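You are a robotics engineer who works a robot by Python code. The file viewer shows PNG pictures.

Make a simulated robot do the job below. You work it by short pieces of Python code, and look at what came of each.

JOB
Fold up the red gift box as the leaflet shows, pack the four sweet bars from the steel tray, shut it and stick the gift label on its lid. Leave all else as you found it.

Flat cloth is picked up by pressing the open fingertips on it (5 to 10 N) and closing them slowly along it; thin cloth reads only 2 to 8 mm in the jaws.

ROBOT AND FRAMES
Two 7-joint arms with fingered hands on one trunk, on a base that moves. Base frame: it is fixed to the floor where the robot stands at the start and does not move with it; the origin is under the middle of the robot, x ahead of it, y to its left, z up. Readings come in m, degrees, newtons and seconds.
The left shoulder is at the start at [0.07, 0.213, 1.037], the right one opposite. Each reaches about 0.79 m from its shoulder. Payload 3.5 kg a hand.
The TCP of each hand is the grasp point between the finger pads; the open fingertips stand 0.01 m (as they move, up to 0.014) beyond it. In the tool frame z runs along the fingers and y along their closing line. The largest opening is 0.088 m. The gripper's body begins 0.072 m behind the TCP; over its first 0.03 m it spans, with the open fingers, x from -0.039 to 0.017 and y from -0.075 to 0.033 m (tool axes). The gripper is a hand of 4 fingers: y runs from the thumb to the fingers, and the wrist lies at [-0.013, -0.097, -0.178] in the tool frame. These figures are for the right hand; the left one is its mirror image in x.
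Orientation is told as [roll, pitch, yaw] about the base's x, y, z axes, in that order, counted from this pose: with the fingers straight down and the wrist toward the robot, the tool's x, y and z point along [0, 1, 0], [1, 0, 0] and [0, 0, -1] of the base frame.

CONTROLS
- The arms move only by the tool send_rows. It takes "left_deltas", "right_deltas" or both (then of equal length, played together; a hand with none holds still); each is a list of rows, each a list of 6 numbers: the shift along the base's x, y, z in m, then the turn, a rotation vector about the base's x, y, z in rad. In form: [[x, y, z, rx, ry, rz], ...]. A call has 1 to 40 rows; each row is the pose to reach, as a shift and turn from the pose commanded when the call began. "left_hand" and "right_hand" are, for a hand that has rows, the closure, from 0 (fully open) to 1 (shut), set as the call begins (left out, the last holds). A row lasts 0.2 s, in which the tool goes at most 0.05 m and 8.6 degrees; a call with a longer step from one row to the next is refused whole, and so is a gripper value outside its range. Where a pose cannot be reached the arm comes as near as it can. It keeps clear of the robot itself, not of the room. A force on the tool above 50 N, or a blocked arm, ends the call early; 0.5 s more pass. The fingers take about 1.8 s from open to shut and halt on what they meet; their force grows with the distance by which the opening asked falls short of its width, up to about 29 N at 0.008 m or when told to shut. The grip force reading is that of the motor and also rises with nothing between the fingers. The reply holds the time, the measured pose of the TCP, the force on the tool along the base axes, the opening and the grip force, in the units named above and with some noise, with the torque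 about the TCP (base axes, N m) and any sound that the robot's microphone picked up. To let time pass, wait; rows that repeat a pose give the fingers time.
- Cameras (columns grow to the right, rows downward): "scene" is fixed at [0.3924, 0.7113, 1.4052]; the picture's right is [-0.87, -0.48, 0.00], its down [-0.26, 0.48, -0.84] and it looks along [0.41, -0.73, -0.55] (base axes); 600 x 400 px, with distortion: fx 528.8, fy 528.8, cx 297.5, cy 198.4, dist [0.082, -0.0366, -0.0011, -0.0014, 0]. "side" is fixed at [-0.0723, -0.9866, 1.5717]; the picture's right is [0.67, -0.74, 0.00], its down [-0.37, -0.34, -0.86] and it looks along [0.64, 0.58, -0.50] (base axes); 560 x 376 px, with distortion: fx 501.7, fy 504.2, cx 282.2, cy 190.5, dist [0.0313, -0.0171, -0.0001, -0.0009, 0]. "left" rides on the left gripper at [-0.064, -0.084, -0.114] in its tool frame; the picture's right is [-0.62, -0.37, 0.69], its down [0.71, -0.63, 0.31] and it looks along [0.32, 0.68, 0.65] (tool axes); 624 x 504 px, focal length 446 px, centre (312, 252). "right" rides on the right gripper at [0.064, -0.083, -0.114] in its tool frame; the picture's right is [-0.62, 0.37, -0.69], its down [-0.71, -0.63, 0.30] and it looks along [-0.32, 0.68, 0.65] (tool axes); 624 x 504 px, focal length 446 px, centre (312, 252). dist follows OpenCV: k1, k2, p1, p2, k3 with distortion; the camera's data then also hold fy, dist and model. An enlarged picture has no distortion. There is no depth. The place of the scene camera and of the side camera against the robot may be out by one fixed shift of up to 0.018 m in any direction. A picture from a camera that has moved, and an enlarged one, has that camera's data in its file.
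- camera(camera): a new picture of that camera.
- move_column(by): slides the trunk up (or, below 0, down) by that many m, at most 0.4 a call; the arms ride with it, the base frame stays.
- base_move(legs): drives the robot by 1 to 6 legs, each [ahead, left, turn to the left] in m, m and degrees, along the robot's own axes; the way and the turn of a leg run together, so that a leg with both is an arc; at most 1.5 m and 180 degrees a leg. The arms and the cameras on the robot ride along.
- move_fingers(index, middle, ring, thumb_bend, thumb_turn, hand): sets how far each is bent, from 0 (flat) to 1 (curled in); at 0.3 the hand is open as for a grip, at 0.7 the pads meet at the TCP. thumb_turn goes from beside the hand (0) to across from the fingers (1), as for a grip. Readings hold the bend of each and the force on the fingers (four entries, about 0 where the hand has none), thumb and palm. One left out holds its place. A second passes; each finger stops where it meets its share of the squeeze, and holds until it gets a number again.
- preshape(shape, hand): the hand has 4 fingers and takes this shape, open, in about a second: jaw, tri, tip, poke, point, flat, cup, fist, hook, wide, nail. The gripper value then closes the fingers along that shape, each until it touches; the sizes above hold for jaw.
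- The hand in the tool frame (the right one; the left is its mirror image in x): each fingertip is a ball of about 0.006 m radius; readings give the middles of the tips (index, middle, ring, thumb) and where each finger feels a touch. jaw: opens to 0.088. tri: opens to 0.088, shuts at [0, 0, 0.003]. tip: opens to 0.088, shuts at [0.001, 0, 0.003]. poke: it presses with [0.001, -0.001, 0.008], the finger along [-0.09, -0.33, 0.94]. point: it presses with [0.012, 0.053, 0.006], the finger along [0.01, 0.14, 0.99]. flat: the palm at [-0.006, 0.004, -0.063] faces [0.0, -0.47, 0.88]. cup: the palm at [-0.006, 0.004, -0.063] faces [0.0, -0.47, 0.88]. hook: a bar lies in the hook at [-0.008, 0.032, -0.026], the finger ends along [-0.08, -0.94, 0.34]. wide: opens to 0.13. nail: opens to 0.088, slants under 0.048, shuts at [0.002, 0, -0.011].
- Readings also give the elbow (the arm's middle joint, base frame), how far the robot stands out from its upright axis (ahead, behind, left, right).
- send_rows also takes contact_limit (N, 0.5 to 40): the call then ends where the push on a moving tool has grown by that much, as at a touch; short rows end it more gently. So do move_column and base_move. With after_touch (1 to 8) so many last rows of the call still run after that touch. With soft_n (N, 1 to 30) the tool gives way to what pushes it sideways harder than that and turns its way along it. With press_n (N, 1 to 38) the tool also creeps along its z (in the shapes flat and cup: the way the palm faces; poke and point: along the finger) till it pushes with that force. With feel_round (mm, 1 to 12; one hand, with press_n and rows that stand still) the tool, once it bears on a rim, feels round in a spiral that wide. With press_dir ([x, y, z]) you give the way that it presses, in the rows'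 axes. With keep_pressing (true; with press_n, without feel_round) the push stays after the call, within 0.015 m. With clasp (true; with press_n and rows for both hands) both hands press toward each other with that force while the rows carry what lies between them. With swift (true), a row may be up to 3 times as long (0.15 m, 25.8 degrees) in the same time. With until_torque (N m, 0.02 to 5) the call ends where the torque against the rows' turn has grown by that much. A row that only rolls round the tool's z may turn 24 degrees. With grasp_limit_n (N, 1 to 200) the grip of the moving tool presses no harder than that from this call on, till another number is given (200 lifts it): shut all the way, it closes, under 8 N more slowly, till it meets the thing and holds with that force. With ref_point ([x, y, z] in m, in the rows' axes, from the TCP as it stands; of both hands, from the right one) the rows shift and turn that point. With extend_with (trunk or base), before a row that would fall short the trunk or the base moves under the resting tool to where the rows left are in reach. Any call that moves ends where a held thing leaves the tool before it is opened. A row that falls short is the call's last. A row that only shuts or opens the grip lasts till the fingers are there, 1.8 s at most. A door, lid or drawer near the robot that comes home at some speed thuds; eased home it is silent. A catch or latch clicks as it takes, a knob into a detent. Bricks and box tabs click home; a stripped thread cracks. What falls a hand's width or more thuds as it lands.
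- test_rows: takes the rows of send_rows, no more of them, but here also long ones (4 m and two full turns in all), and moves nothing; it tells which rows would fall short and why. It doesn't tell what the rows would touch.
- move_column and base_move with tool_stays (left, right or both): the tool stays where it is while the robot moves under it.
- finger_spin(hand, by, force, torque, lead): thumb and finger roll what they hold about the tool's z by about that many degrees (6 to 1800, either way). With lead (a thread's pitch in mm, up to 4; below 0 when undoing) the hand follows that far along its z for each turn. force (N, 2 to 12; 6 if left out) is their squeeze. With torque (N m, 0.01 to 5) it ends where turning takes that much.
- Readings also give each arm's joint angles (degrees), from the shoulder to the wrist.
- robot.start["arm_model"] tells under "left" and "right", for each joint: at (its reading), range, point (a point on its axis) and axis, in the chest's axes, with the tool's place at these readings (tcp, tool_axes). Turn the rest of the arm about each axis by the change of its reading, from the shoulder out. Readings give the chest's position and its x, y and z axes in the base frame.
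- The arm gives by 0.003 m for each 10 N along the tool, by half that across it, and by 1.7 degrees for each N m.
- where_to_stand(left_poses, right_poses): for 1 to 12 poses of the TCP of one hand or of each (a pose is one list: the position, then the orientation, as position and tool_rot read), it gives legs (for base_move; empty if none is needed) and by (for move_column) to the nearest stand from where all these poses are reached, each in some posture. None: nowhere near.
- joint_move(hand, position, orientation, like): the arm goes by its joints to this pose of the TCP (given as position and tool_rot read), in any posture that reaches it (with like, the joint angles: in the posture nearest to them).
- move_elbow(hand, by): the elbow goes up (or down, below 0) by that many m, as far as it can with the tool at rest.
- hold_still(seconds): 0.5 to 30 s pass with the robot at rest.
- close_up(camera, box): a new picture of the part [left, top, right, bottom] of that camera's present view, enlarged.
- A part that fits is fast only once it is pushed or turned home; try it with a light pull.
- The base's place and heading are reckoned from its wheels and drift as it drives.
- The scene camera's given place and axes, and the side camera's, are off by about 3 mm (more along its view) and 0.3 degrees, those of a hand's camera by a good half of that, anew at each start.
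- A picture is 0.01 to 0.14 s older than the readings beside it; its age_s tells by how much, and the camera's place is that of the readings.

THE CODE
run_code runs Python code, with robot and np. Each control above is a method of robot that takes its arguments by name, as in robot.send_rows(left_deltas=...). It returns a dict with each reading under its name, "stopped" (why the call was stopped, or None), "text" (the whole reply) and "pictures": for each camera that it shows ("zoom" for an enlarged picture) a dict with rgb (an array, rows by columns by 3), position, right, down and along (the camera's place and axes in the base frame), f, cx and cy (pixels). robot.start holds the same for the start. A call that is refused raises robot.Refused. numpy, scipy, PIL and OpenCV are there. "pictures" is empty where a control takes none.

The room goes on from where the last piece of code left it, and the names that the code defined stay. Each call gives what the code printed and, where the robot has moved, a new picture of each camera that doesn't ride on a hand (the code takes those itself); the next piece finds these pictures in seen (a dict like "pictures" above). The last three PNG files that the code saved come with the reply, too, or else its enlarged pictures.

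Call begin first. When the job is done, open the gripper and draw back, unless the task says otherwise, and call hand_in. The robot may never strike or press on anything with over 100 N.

Request:
begin()

```text
The code runs in /workdir/runs/start0.
time_s: 0.0
left_position: [0.4271, 0.0834, 0.9498]
left_tool_rot: [0.1, 0.1, 0.1]
left_ft_force: [-0.1, -0.8, 0.2]
left_wrist_torque: [0.02, -0.01, -0.02]
left_gripper_width: 0.0875
left_grasp_force: 0.1
left_shape: jaw
left_bend: [0.3, 0.3, 0.3, 0.3, 0.97]
left_finger forces: [0.0, 0.0, 0.1, 0.0, 0.0, 0.0]
left_fingertips: [[-0.0049, 0.049, 0.0032], [0.009, 0.0501, 0.0026], [0.0231, 0.0497, 0.0003], [-0.0001, -0.0495, 0.0011]]
left_joint angles: [167.7, 6.0, 37.2, 130.5, 31.2, -7.2, 18.3]
left_elbow: [0.1552, 0.2267, 1.3211]
right_position: [0.4882, -0.2923, 0.9813]
right_tool_rot: [0.0, -0.1, 0.1]
right_ft_force: [0.0, -0.5, -0.5]
right_wrist_torque: [-0.02, 0.0, 0.02]
right_gripper_width: 0.0872
right_grasp_force: 0.1
right_shape: jaw
right_bend: [0.3, 0.3, 0.3, 0.3, 0.97]
right_finger forces: [0.1, 0.0, 0.1, 0.0, 0.0, 0.0]
right_fingertips: [[0.0052, 0.049, 0.0021], [-0.0083, 0.05, 0.0026], [-0.0226, 0.0499, 0.0001], [-0.0003, -0.0495, 0.0012]]
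right_joint angles: [169.6, 38.4, 16.9, 116.5, 39.1, -12.3, -27.7]
right_elbow: [0.14, -0.3911, 1.2622]
trunk travel left (down, up): [-0.6, 0.24]
robot x, y, heading: [-0.003, 0.0003, 0.3]
stands out: [0.552, 0.265, 0.298, 0.467]
chest position: [0.0023, -0.0011, 1.0377]
chest axes: [[1.0, 0.0, -0.0022], [0.0, 1.0, 0.0009], [0.0022, -0.0009, 1.0]]
at 0 s; pictures: scene, side
```

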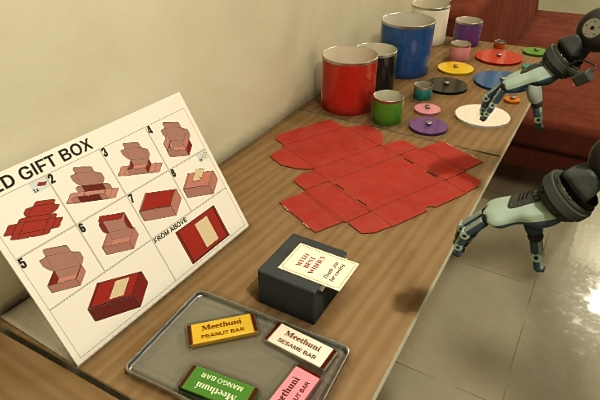

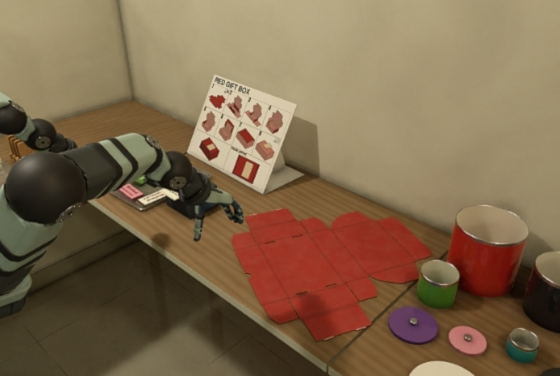

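```python
from PIL import Image
import cv2
def save(p,name):
    Image.fromarray(p['rgb']).save(name)
r=robot.close_up(camera='scene',box=[0,90,250,260]); save(r['pictures']['zoom'],'a.png')
print(r['pictures']['zoom']['rgb'].shape, r['text'])
r=robot.close_up(camera='scene',box=[0,200,250,370]); save(r['pictures']['zoom'],'b.png')
r=robot.close_up(camera='scene',box=[260,100,500,260]); save(r['pictures']['zoom'],'c.png')
print(robot.start.keys())
print(robot.start['arm_model'])
```

```text
(396, 600, 3) 2.34 times; it has an f, cx and cy of its own
dict_keys(['stopped', 'text', 'time_s', 'left_position', 'left_tool_rot', 'left_ft_force', 'left_wrist_torque', 'left_gripper_width', 'left_grasp_force', 'left_shape', 'left_bend', 'left_finger forces', 'left_fingertips', 'left_joint angles', 'left_elbow', 'right_position', 'right_tool_rot', 'right_ft_force', 'right_wrist_torque', 'right_gripper_width', 'right_grasp_force', 'right_shape', 'right_bend', 'right_finger forces', 'right_fingertips', 'right_joint angles', 'right_elbow', 'trunk travel left (down, up)', 'robot x, y, heading', 'stands out', 'chest position', 'chest axes', 'pictures', 'arm_model'])
{'left': {'at': [167.66, 5.99, 37.24, 130.53, 31.18, -7.22, 18.31], 'range': [[-66.0, 170.0], [-23.0, 147.0], [-147.0, 147.0], [2.0, 144.0], [-84.0, 84.0], [-115.0, 115.0], [-172.0, 172.0]], 'point': [[0.0677, 0.1464, 0.0002], [0.0677, 0.2139, 0.0001], [0.0863, 0.2232, 0.0862], [0.1527, 0.2276, 0.2838], [0.2752, 0.102, 0.1454], [0.3254, 0.0991, 0.0935], [0.3587, 0.0991, 0.0497]], 'axis': [[0.0, -1.0, 0.0009], [-0.9774, 0.0002, 0.2116], [-0.2104, -0.1054, -0.9719], [0.5738, 0.7916, -0.21], [0.6742, -0.311, 0.6698], [-0.2502, -0.9496, -0.189], [-0.6045, 0.0007, 0.7966]], 'slides': [False, False, False, False, False, False, False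], 'tcp': [0.4229, 0.0863, -0.084], 'tool_axes': [[0.0, 1.0, -0.0009], [1.0, 0.0, 0.0034], [0.0034, -0.0009, -1.0]]}, 'right': {'at': [169.56, 38.42, 16.9, 116.54, 39.08, -12.26, -27.71], 'range': [[-66.0, 170.0], [-23.0, 147.0], [-147.0, 147.0], [2.0, 144.0], [-84.0, 84.0], [-115.0, 115.0], [-172.0, 172.0]], 'point': [[0.0677, -0.1444, 0.0004], [0.0677, -0.2119, 0.0005], [0.0801, -0.2669, 0.0688], [0.1372, -0.3885, 0.2283], [0.3326, -0.295, 0.1732], [0.3862, -0.3022, 0.1252], [0.4194, -0.3023, 0.0814]], 'axis': [[0.0, -1.0, 0.0009], [0.9839, -0.0002, -0.179], [0.1402, -0.6208, 0.7714], [-0.1796, 0.7502, 0.6364], [-0.5605, 0.4536, -0.6929], [-0.3703, -0.8856, -0.2802], [0.6048, -0.0009, -0.7964]], 'slides': [False, False, False, False, False, False, False], 'tcp': [0.4837, -0.2898, -0.0523], 'tool_axes': [[0.0001, 1.0, -0.0011], [1.0, -0.0001, 0.0037], [0.0037, -0.0011, -1.0]]}}
at 0 s; pictures: a.png, b.png, c.png
```

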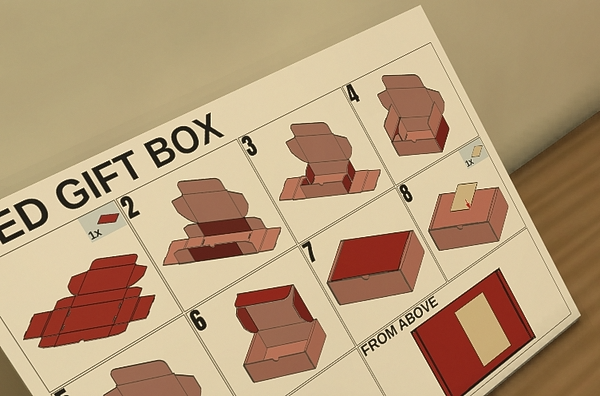

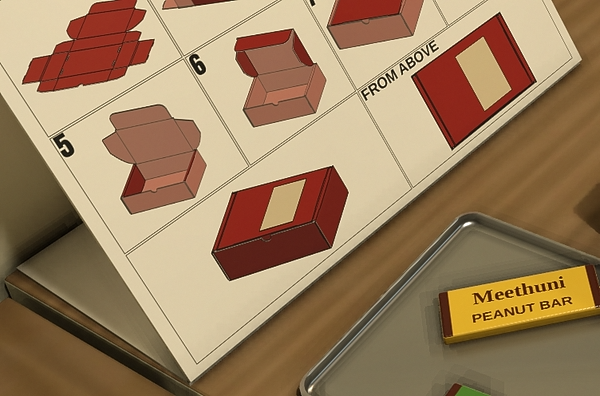

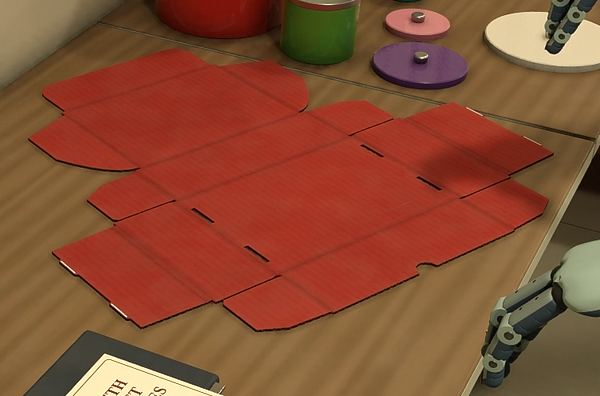

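```python
r=robot.close_up(camera='scene',box=[0,155,125,245]); save(r['pictures']['zoom'],'a.png')
r=robot.close_up(camera='scene',box=[105,112,225,202]); save(r['pictures']['zoom'],'b.png')
r=robot.close_up(camera='scene',box=[25,200,155,300]); save(r['pictures']['zoom'],'c.png')
```

```text
at 0 s; pictures: a.png, b.png, c.png
```

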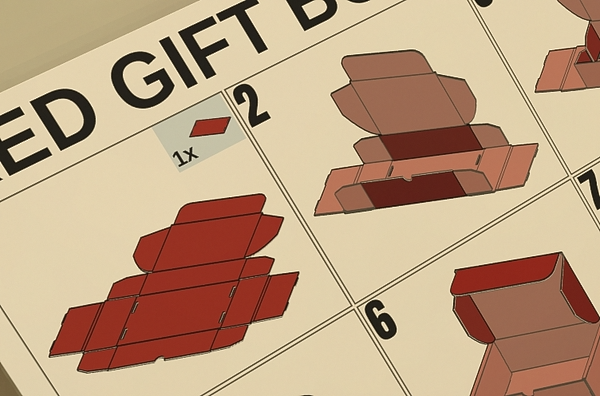

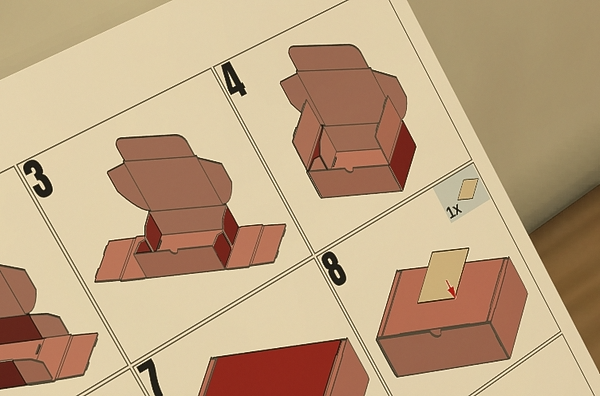

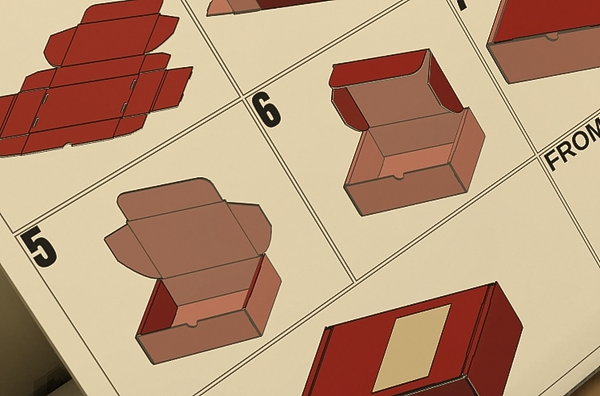

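```python
r=robot.camera(camera='left'); save(r['pictures']['left'],'a.png'); PL=r['pictures']['left']
print({k:v for k,v in PL.items() if k!='rgb'})
r=robot.camera(camera='right'); save(r['pictures']['right'],'b.png'); PR=r['pictures']['right']
r=robot.close_up(camera='side',box=[220,190,450,350]); save(r['pictures']['zoom'],'c.png')
print({k:v for k,v in r['pictures']['zoom'].items() if k!='rgb'})
print({k:v for k,v in robot.start['pictures']['scene'].items() if k!='rgb'})
```

```text
{'position': array([0.3428, 0.0197, 1.0637]), 'right': array([-0.3674, -0.6192, -0.6939]), 'down': array([-0.631 ,  0.7141, -0.3031]), 'along': array([ 0.6833,  0.3265, -0.6532]), 'f': 445.6, 'cx': 312.0, 'cy': 252.0, 'age_s': 0.078}
{'position': array([-0.0723, -0.9866,  1.5717]), 'right': array([ 0.671 , -0.7414,  0.    ]), 'down': array([-0.3737, -0.3383, -0.8637]), 'along': array([ 0.6403,  0.5796, -0.5041]), 'f': 1186.4, 'cx': 155.4, 'cy': 1.0, 'age_s': 0.082}
{'position': array([0.3924, 0.7113, 1.4052]), 'right': array([-0.8749, -0.4843,  0.    ]), 'down': array([-0.2647,  0.4782, -0.8374]), 'along': array([ 0.4056, -0.7327, -0.5466]), 'f': 528.8, 'cx': 297.5, 'cy': 198.4, 'fy': 528.8, 'dist': array([ 0.082 , -0.0366, -0.0011, -0.0014,  0.    ]), 'model': 'radial', 'age_s': 0.077}
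at 0 s; pictures: a.png, b.png, c.png
```

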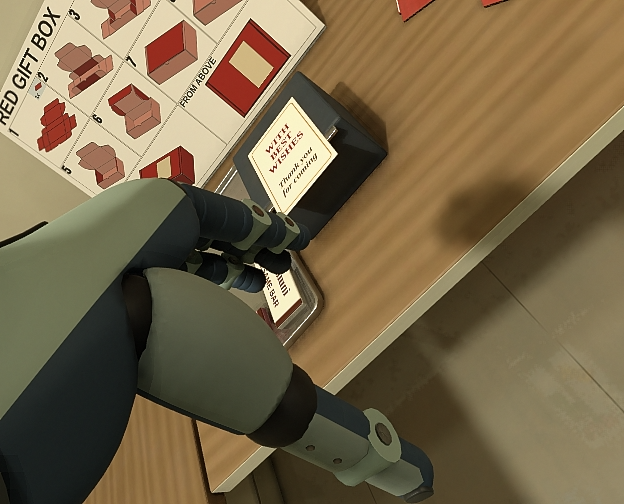

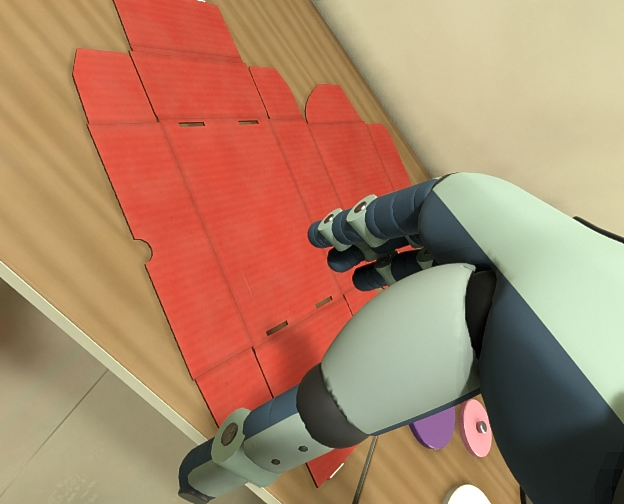

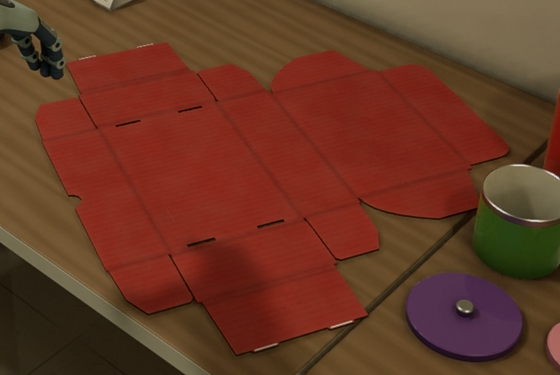

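```python
from scipy.spatial.transform import Rotation as Rot
np.set_printoptions(precision=4,suppress=True,linewidth=160)
def ray(p,u,v):
    fy=p.get('fy',p['f'])
    x=(u-p['cx'])/p['f']; y=(v-p['cy'])/fy
    if 'dist' in p and p['dist'] is not None:
        K=np.array([[p['f'],0,p['cx']],[0,fy,p['cy']],[0,0,1]])
        q=cv2.undistortPoints(np.array([[[u,v]]],float),K,np.array(p['dist'],float))[0,0]; x,y=q
    d=x*np.array(p['right'])+y*np.array(p['down'])+np.array(p['along'])
    return np.array(p['position'],float),d/np.linalg.norm(d)
def onz(p,u,v,z):
    o,d=ray(p,u,v); return o+d*(z-o[2])/d[2]
def proj(p,X):
    X=np.atleast_2d(np.array(X,float))-np.array(p['position'])
    x=X@np.array(p['right']); y=X@np.array(p['down']); z=X@np.array(p['along'])
    x=x/z;y=y/z
    if 'dist' in p and p['dist'] is not None:
        k1,k2,p1,p2,k3=p['dist']; r2=x*x+y*y; s=1+k1*r2+k2*r2*r2+k3*r2**3
        x,y=x*s+2*p1*x*y+p2*(r2+2*x*x), y*s+p1*(r2+2*y*y)+2*p2*x*y
    return np.c_[p['f']*x+p['cx'],p.get('fy',p['f'])*y+p['cy']]
def tri(obs):
    A=np.zeros((3,3));b=np.zeros(3);R=[]
    for p,u,v in obs:
        o,d=ray(p,u,v);M=np.eye(3)-np.outer(d,d);A+=M;b+=M@o;R.append((o,M))
    X=np.linalg.solve(A,b)
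    return X,[float(np.linalg.norm(M@(X-o))) for o,M in R]
def zoom(cam,box,name=None):
    p=robot.close_up(camera=cam,box=box)['pictures']['zoom']
    if name: save(p,name)
    return p
def cam(c,name=None):
    p=robot.camera(camera=c)['pictures'][c]
    if name: save(p,name)
    return p
ZS=zoom('scene',[260,100,500,260]); ZD=zoom('side',[220,190,450,350])
for a,b,c in [((203,215),(190,110),(248,122)),((257,254),(128,123),(192,124)),((372,151),(271,223),(324,301)),((429,183),(201,242),(277,328))]:
    print(tri([(ZS,*a),(ZD,*b)]), tri([(ZS,*a),(ZD,*b),(PR,*c)]))
```

```text
(array([ 0.8083, -0.2472,  0.7546]), [0.0031482143927364344, 0.0031482143927366335]) (array([ 0.8099, -0.2428,  0.7573]), [0.0023144169012216235, 0.007157305537242506, 0.007088093235352867])
(array([ 0.7388, -0.2114,  0.7548]), [0.0023616826350522837, 0.002361682635052463]) (array([ 0.7405, -0.2074,  0.7573]), [0.001963949932653732, 0.00611997525448375, 0.00639291989905907])
(array([ 0.711 , -0.4412,  0.7552]), [0.002576973384704898, 0.0025769733847052115]) (array([ 0.7137, -0.4386,  0.7564]), [0.002223346945940759, 0.005524192682781928, 0.005896888964339739])
(array([ 0.6408, -0.4063,  0.7553]), [0.0030977577292448616, 0.0030977577292448607]) (array([ 0.6432, -0.4039,  0.7559]), [0.0024833746533176127, 0.00542586574174329, 0.00493988784058869])
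at 0 s; pictures: 011_zoom.png, 012_zoom.png
```

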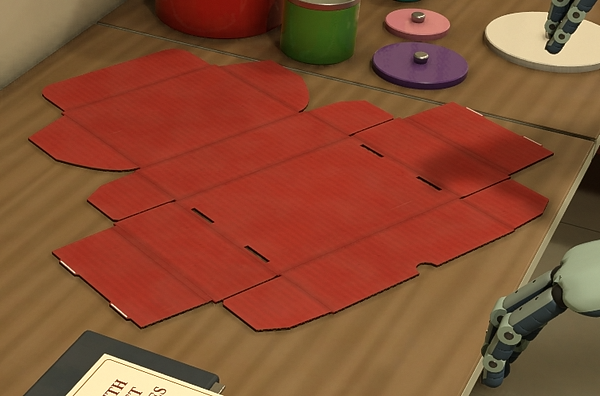

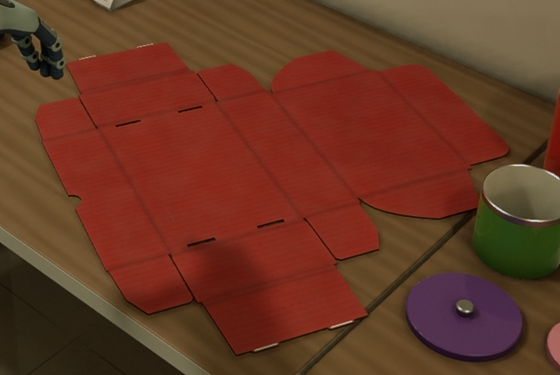

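```python
def ortho(p,z,xr,yr,s=1000,grid=0.1,frame=None):
    # image: up = +x, left = +y
    xs=np.arange(xr[1],xr[0],-1/s); ys=np.arange(yr[1],yr[0],-1/s)
    X,Y=np.meshgrid(xs,ys,indexing='ij')
    P=np.c_[X.ravel(),Y.ravel(),np.full(X.size,z)]
    if frame is not None: P=frame(P)
    uv=proj(p,P).astype(np.float32)
    dep=(P-np.array(p['position']))@np.array(p['along'])
    uv[dep<0.01]=-100
    im=cv2.remap(p['rgb'],uv[:,0].reshape(X.shape),uv[:,1].reshape(X.shape),cv2.INTER_CUBIC)
    im=np.ascontiguousarray(im)
    if grid:
        ov=im.copy()
        for x in np.arange(np.ceil(xr[0]/grid)*grid,xr[1],grid):
            r_=int(round((xr[1]-x)*s)); cv2.line(ov,(0,r_),(im.shape[1],r_),(0,255,255),1); cv2.putText(im,'%.2f'%x,(2,r_-2),0,0.4,(255,255,255),1);cv2.putText(ov,'%.2f'%x,(2,r_-2),0,0.4,(255,255,255),1)
        for y in np.arange(np.ceil(yr[0]/grid)*grid,yr[1],grid):
            c_=int(round((yr[1]-y)*s)); cv2.line(ov,(c_,0),(c_,im.shape[0]),(0,255,255),1); cv2.putText(im,'%.2f'%y,(c_+2,12),0,0.4,(255,255,255),1); cv2.putText(ov,'%.2f'%y,(c_+2,12),0,0.4,(255,255,255),1)
        im=cv2.addWeighted(im,0.7,ov,0.3,0)
    return im
def sv(im,name): Image.fromarray(im).save(name)
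S0=robot.start['pictures']['scene']; D0=robot.start['pictures']['side']
sv(ortho(S0,0.755,(0.3,1.3),(-1.0,0.6),700),'a.png')
sv(ortho(D0,0.755,(0.3,1.3),(-1.0,0.6),700),'b.png')
sv(ortho(ZS,0.755,(0.5,1.1),(-0.65,-0.02),1500),'c.png')
```

```text
at 0 s; pictures: a.png, b.png, c.png
```

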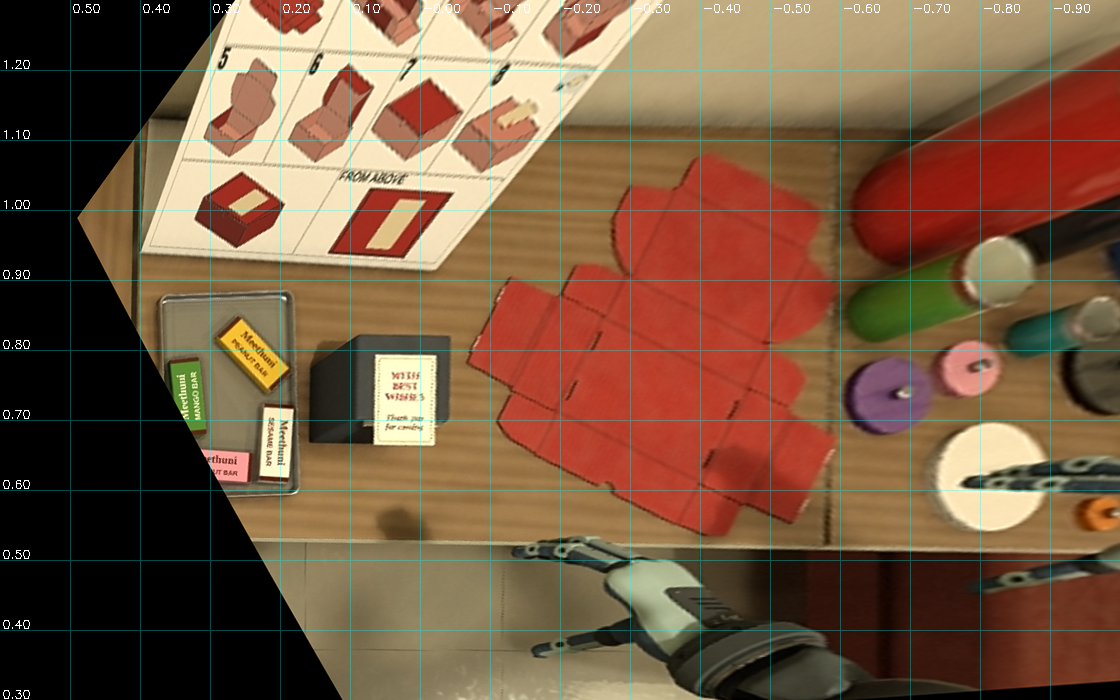

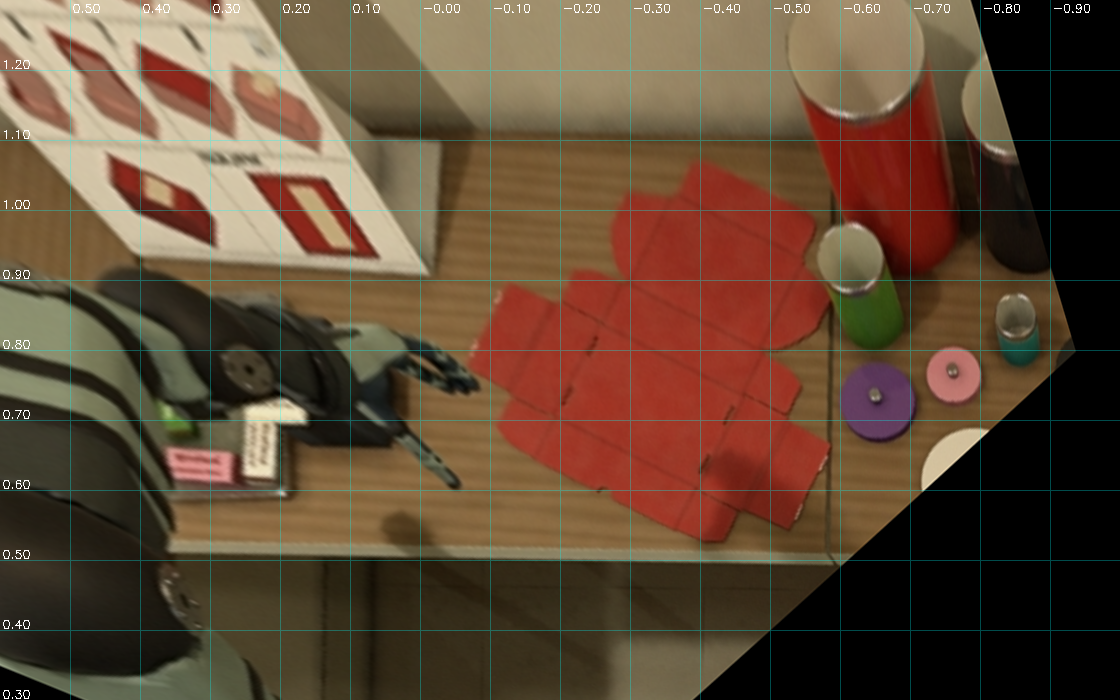

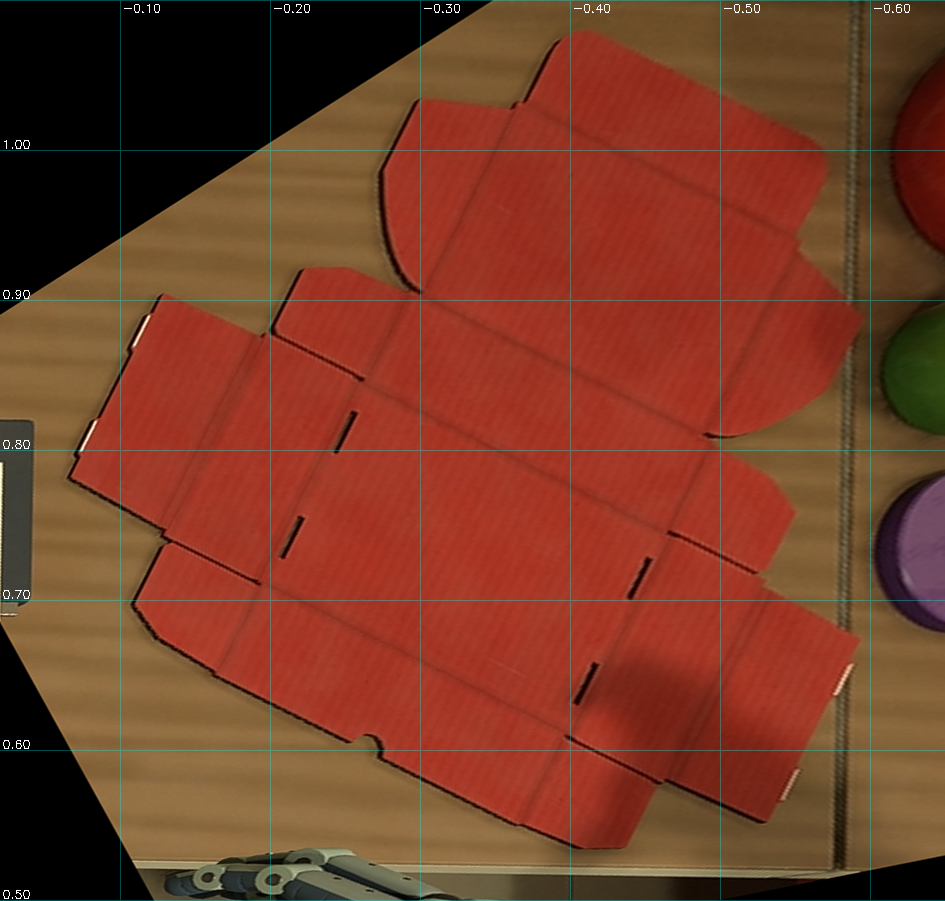

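```python
def mkframe(c,yaw):
    R=Rot.from_euler('z',yaw,degrees=True).as_matrix(); c=np.array([c[0],c[1],0])
    return lambda P: np.atleast_2d(P)@R.T+c
F0=mkframe((0.7275,-0.3275),-26.7)
Z1=zoom('scene',[265,135,385,235]);Z2=zoom('scene',[370,130,490,230]); Z3=zoom('scene',[265,110,395,190])
sv(ortho(ZS,0.755,(-0.17,0.38),(-0.29,0.29),1800,0.05,F0),'a.png')
sv(ortho(PR,0.755,(-0.17,0.38),(-0.29,0.29),1800,0.05,F0),'b.png')
sv(ortho(ZD,0.755,(-0.17,0.38),(-0.29,0.29),1800,0.05,F0),'c.png')
```

```text
at 0 s; pictures: a.png, b.png, c.png
```

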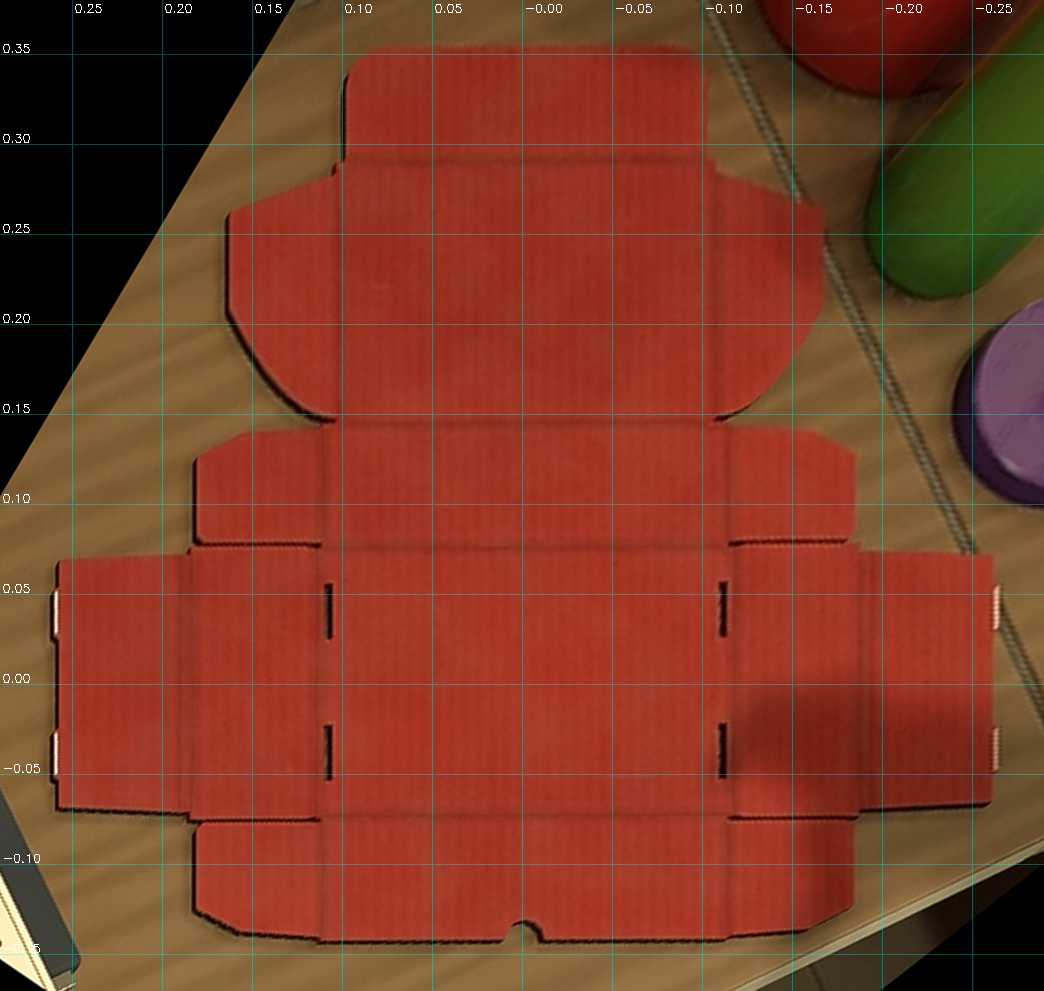

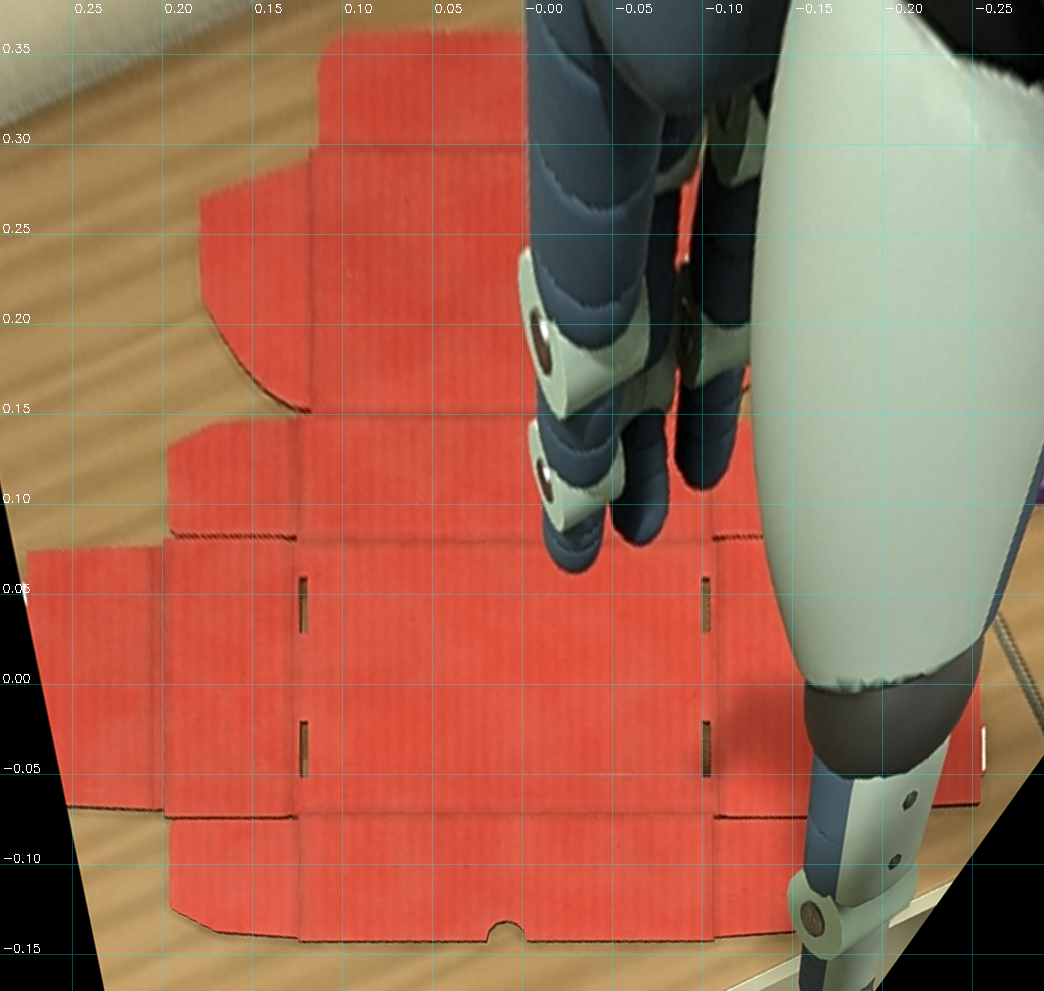

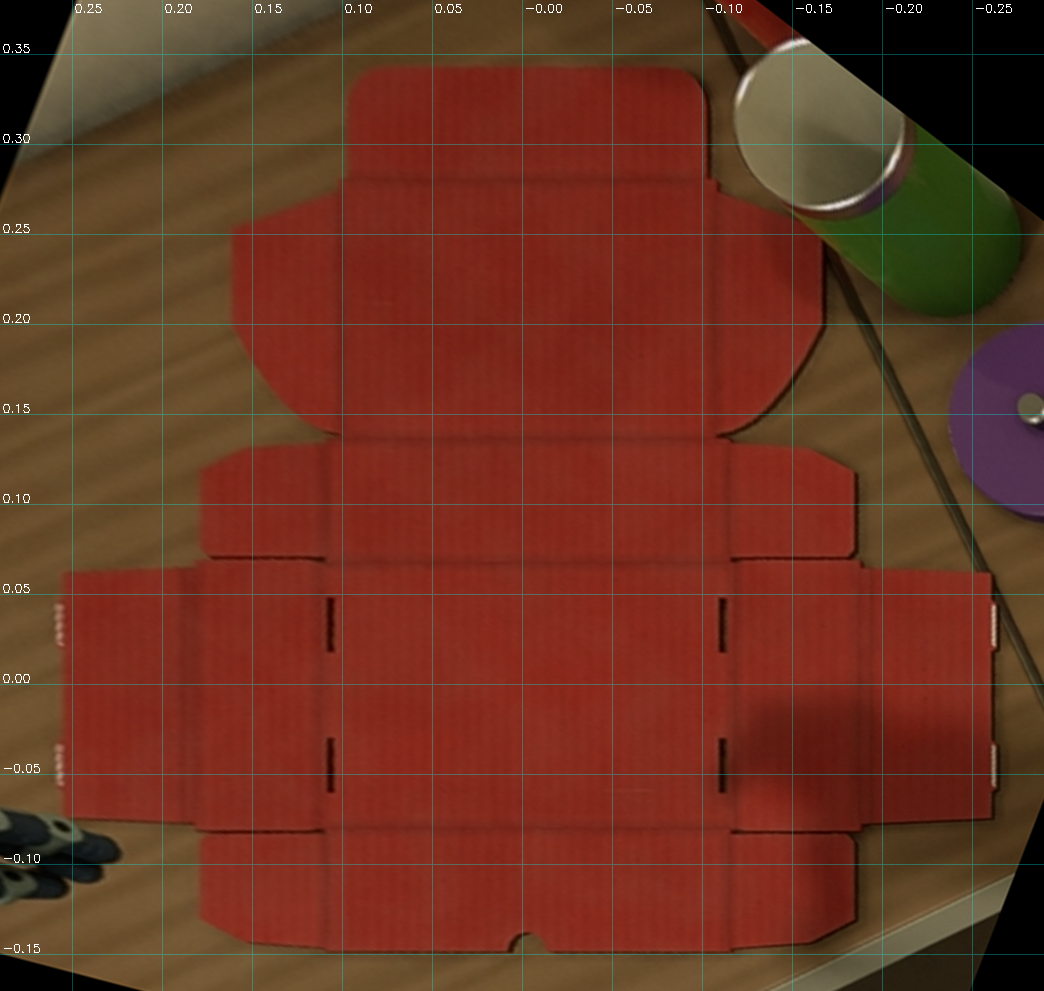

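```python
ims=[]
for sh in ['poke','point','flat','nail','tip','hook']:
    r=robot.preshape(shape=sh,hand='left')
    print(sh,r['left_bend'],r['left_fingertips'],r['left_gripper_width'])
    ims.append(zoom('scene',[440,160,600,290])['rgb'])
h=ims[0].shape
sv(np.vstack([np.hstack(ims[:3]),np.hstack(ims[3:])]),'a.png')
r=robot.preshape(shape='jaw',hand='left')
print(r['text'])
```

```text
poke [0.66, 0.92, 0.93, 1.0, 0.92] [[-0.0015, 0.0051, 0.0039], [0.0091, -0.0031, -0.0375], [0.0208, -0.0061, -0.0431], [-0.0099, 0.0007, -0.0307]] 0.0002
point [0.25, 0.98, 0.97, 1.0, 0.61] [[-0.0117, 0.0572, -0.0022], [0.0085, -0.0057, -0.0457], [0.0209, -0.0076, -0.0495], [-0.0168, 0.0286, -0.0225]] 0.0002
flat [0.02, 0.03, 0.05, 0.34, 0.14] [[-0.01, 0.0787, -0.0178], [0.0089, 0.0862, -0.0128], [0.0269, 0.0776, -0.0151], [-0.0346, 0.0476, -0.0397]] 0.0808
nail [0.3, 0.9, 0.92, 0.33, 0.9] [[-0.0005, 0.0506, 0.0015], [0.0071, -0.0024, -0.0362], [0.0207, -0.006, -0.0436], [-0.0076, -0.0442, 0.003]] 0.0783
tip [0.31, 0.93, 0.95, 0.34, 0.97] [[0.0005, 0.0497, 0.0021], [0.0062, -0.0033, -0.04], [0.0213, -0.0059, -0.0462], [-0.0001, -0.05, 0.0011]] 0.0774
hook [0.56, 0.5, 0.54, 0.74, 0.16] [[-0.0071, 0.0298, -0.0118], [0.0091, 0.033, -0.0066], [0.0234, 0.0295, -0.0129], [-0.0421, 0.0411, -0.0359]] 0.04
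time_s: 8.7
left_position: [0.4268, 0.0837, 0.95]
left_tool_rot: [0.1, 0.1, 0.1]
left_ft_force: [0.2, -0.4, -0.6]
left_wrist_torque: [0.01, -0.03, 0.01]
left_gripper_width: 0.081
left_grasp_force: 0.0
left_shape: jaw
left_bend: [0.32, 0.31, 0.32, 0.34, 0.92]
left_finger forces: [0.1, 0.1, 0.0, 0.1, 0.0, 0.0]
left_fingertips: [[-0.0052, 0.0454, 0.0035], [0.0084, 0.0493, 0.003], [0.0228, 0.0492, -0.0005], [-0.0058, -0.0467, 0.0031]]
left_joint angles: [167.7, 6.0, 37.2, 130.5, 31.2, -7.3, 18.3]
left_elbow: [0.1551, 0.227, 1.3201]
right_position: [0.4879, -0.2921, 0.9814]
right_tool_rot: [0.1, 0.0, 0.1]
right_ft_force: [0.0, 0.3, -0.2]
right_wrist_torque: [-0.02, 0.0, 0.0]
right_gripper_width: 0.0872
right_grasp_force: 0.2
right_shape: jaw
right_bend: [0.3, 0.3, 0.3, 0.3, 0.97]
right_finger forces: [0.1, 0.0, 0.0, 0.0, 0.0, 0.0]
right_fingertips: [[0.0052, 0.049, 0.0021], [-0.0083, 0.05, 0.0026], [-0.0226, 0.0499, 0.0001], [-0.0003, -0.0495, 0.0012]]
right_joint angles: [169.6, 38.4, 16.9, 116.5, 39.1, -12.4, -27.7]
right_elbow: [0.14, -0.3911, 1.2622]
trunk travel left (down, up): [-0.6, 0.24]
robot x, y, heading: [-0.003, 0.0003, 0.3]
stands out: [0.552, 0.265, 0.298, 0.467]
chest position: [0.0023, -0.0011, 1.0377]
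chest axes: [[1.0, 0.0, -0.0022], [0.0, 1.0, 0.0009], [0.0022, -0.0009, 1.0]]
at 9 s; pictures: scene, side, a.png
```

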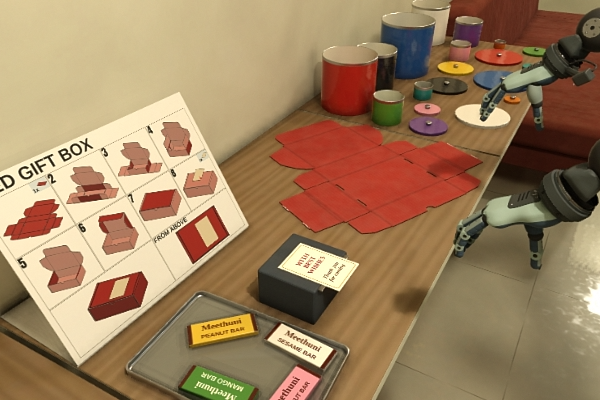

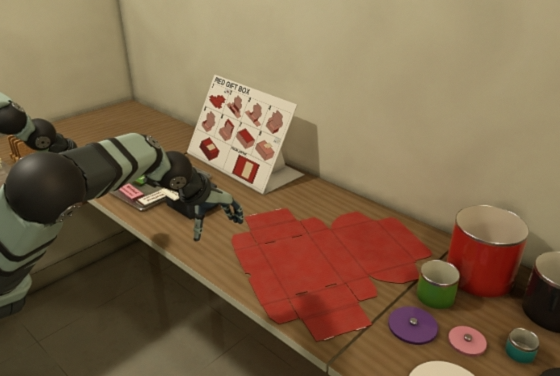

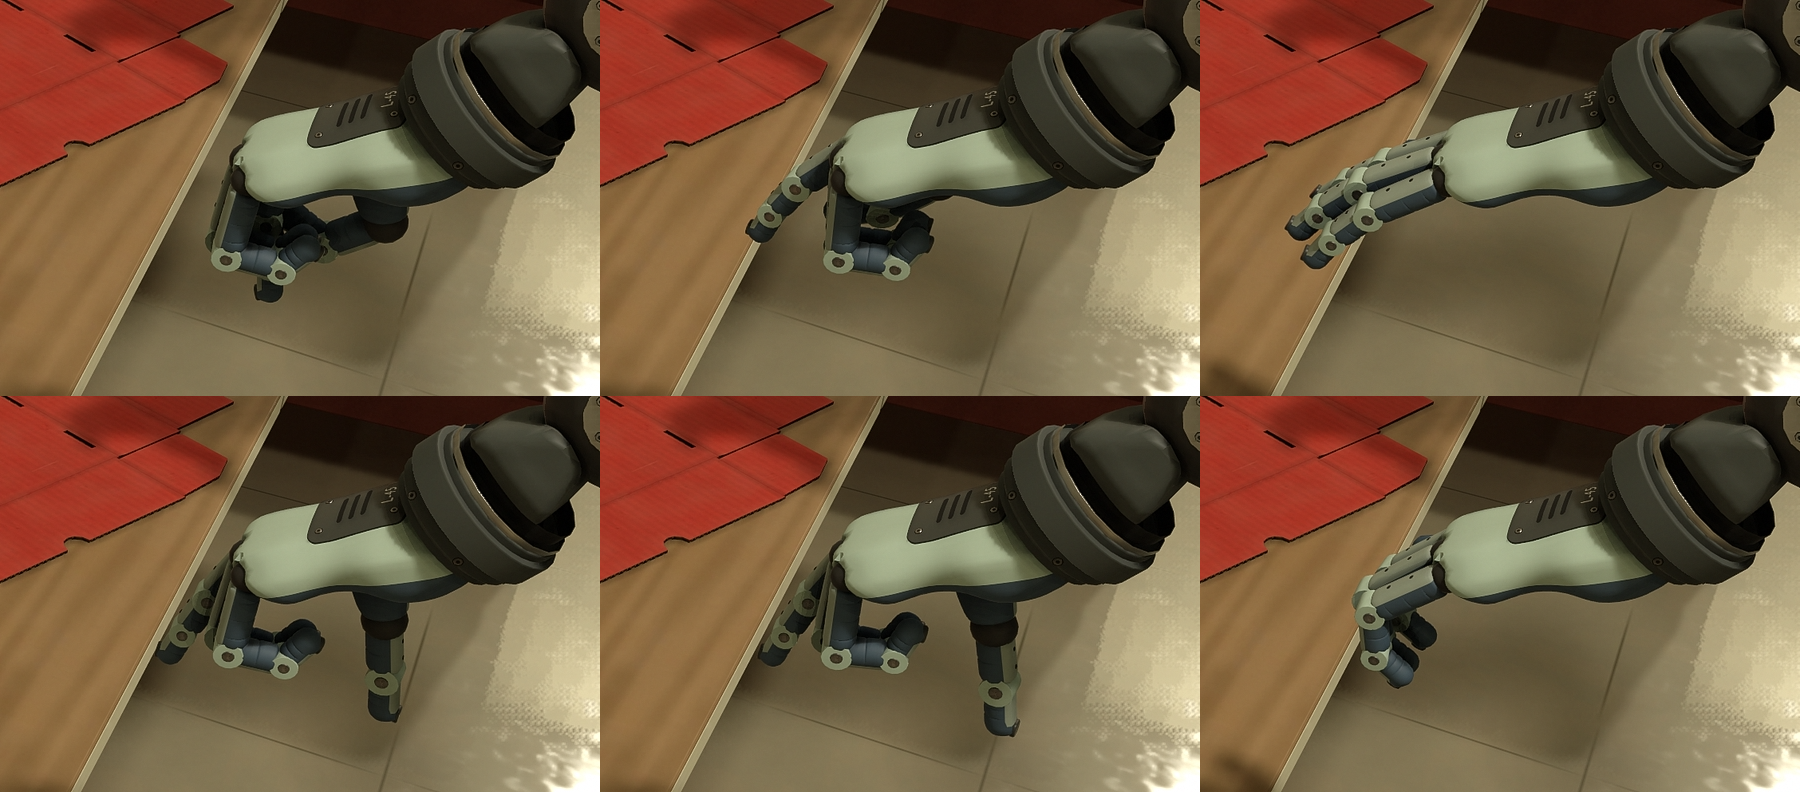

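```python
r=robot.preshape(shape='nail',hand='left')
ims=[];ims2=[]
for g in [0.0,0.4,0.6,0.85]:
    r=robot.send_rows(left_deltas=[[0]*6]*5,left_hand=g)
    print(g,r['left_bend'],r['left_fingertips'],r['left_gripper_width'])
    ims.append(zoom('scene',[450,215,550,281])['rgb'])
    ims2.append(cam('left')['rgb'])
sv(np.vstack([np.hstack(ims[:2]),np.hstack(ims[2:])]),'a.png')
sv(np.vstack([np.hstack(ims2[:2]),np.hstack(ims2[2:])]),'b.png')
print(list(r['pictures'].keys()))
```

```text
0.0 [0.3, 0.93, 0.95, 0.3, 0.97] [[0.0004, 0.0488, 0.002], [0.0072, -0.003, -0.0399], [0.0207, -0.0064, -0.0462], [-0.0008, -0.0499, 0.0005]] 0.0876
0.4 [0.51, 0.93, 0.95, 0.38, 1.0] [[0.0008, 0.0324, -0.0084], [0.0072, -0.0031, -0.0387], [0.0214, -0.0061, -0.0476], [0.0001, -0.0316, -0.0094]] 0.0515
0.6 [0.63, 0.93, 0.95, 0.43, 1.0] [[-0.0012, 0.0245, -0.0107], [0.0072, -0.0031, -0.0387], [0.0209, -0.0061, -0.0457], [-0.0009, -0.0237, -0.012]] 0.0349
0.85 [0.72, 0.93, 0.95, 0.5, 1.0] [[-0.0024, 0.0126, -0.0102], [0.0072, -0.0031, -0.0387], [0.0209, -0.0061, -0.0457], [-0.0012, -0.013, -0.0115]] 0.0126
[]
at 18 s; pictures: scene, side, a.png, b.png
```

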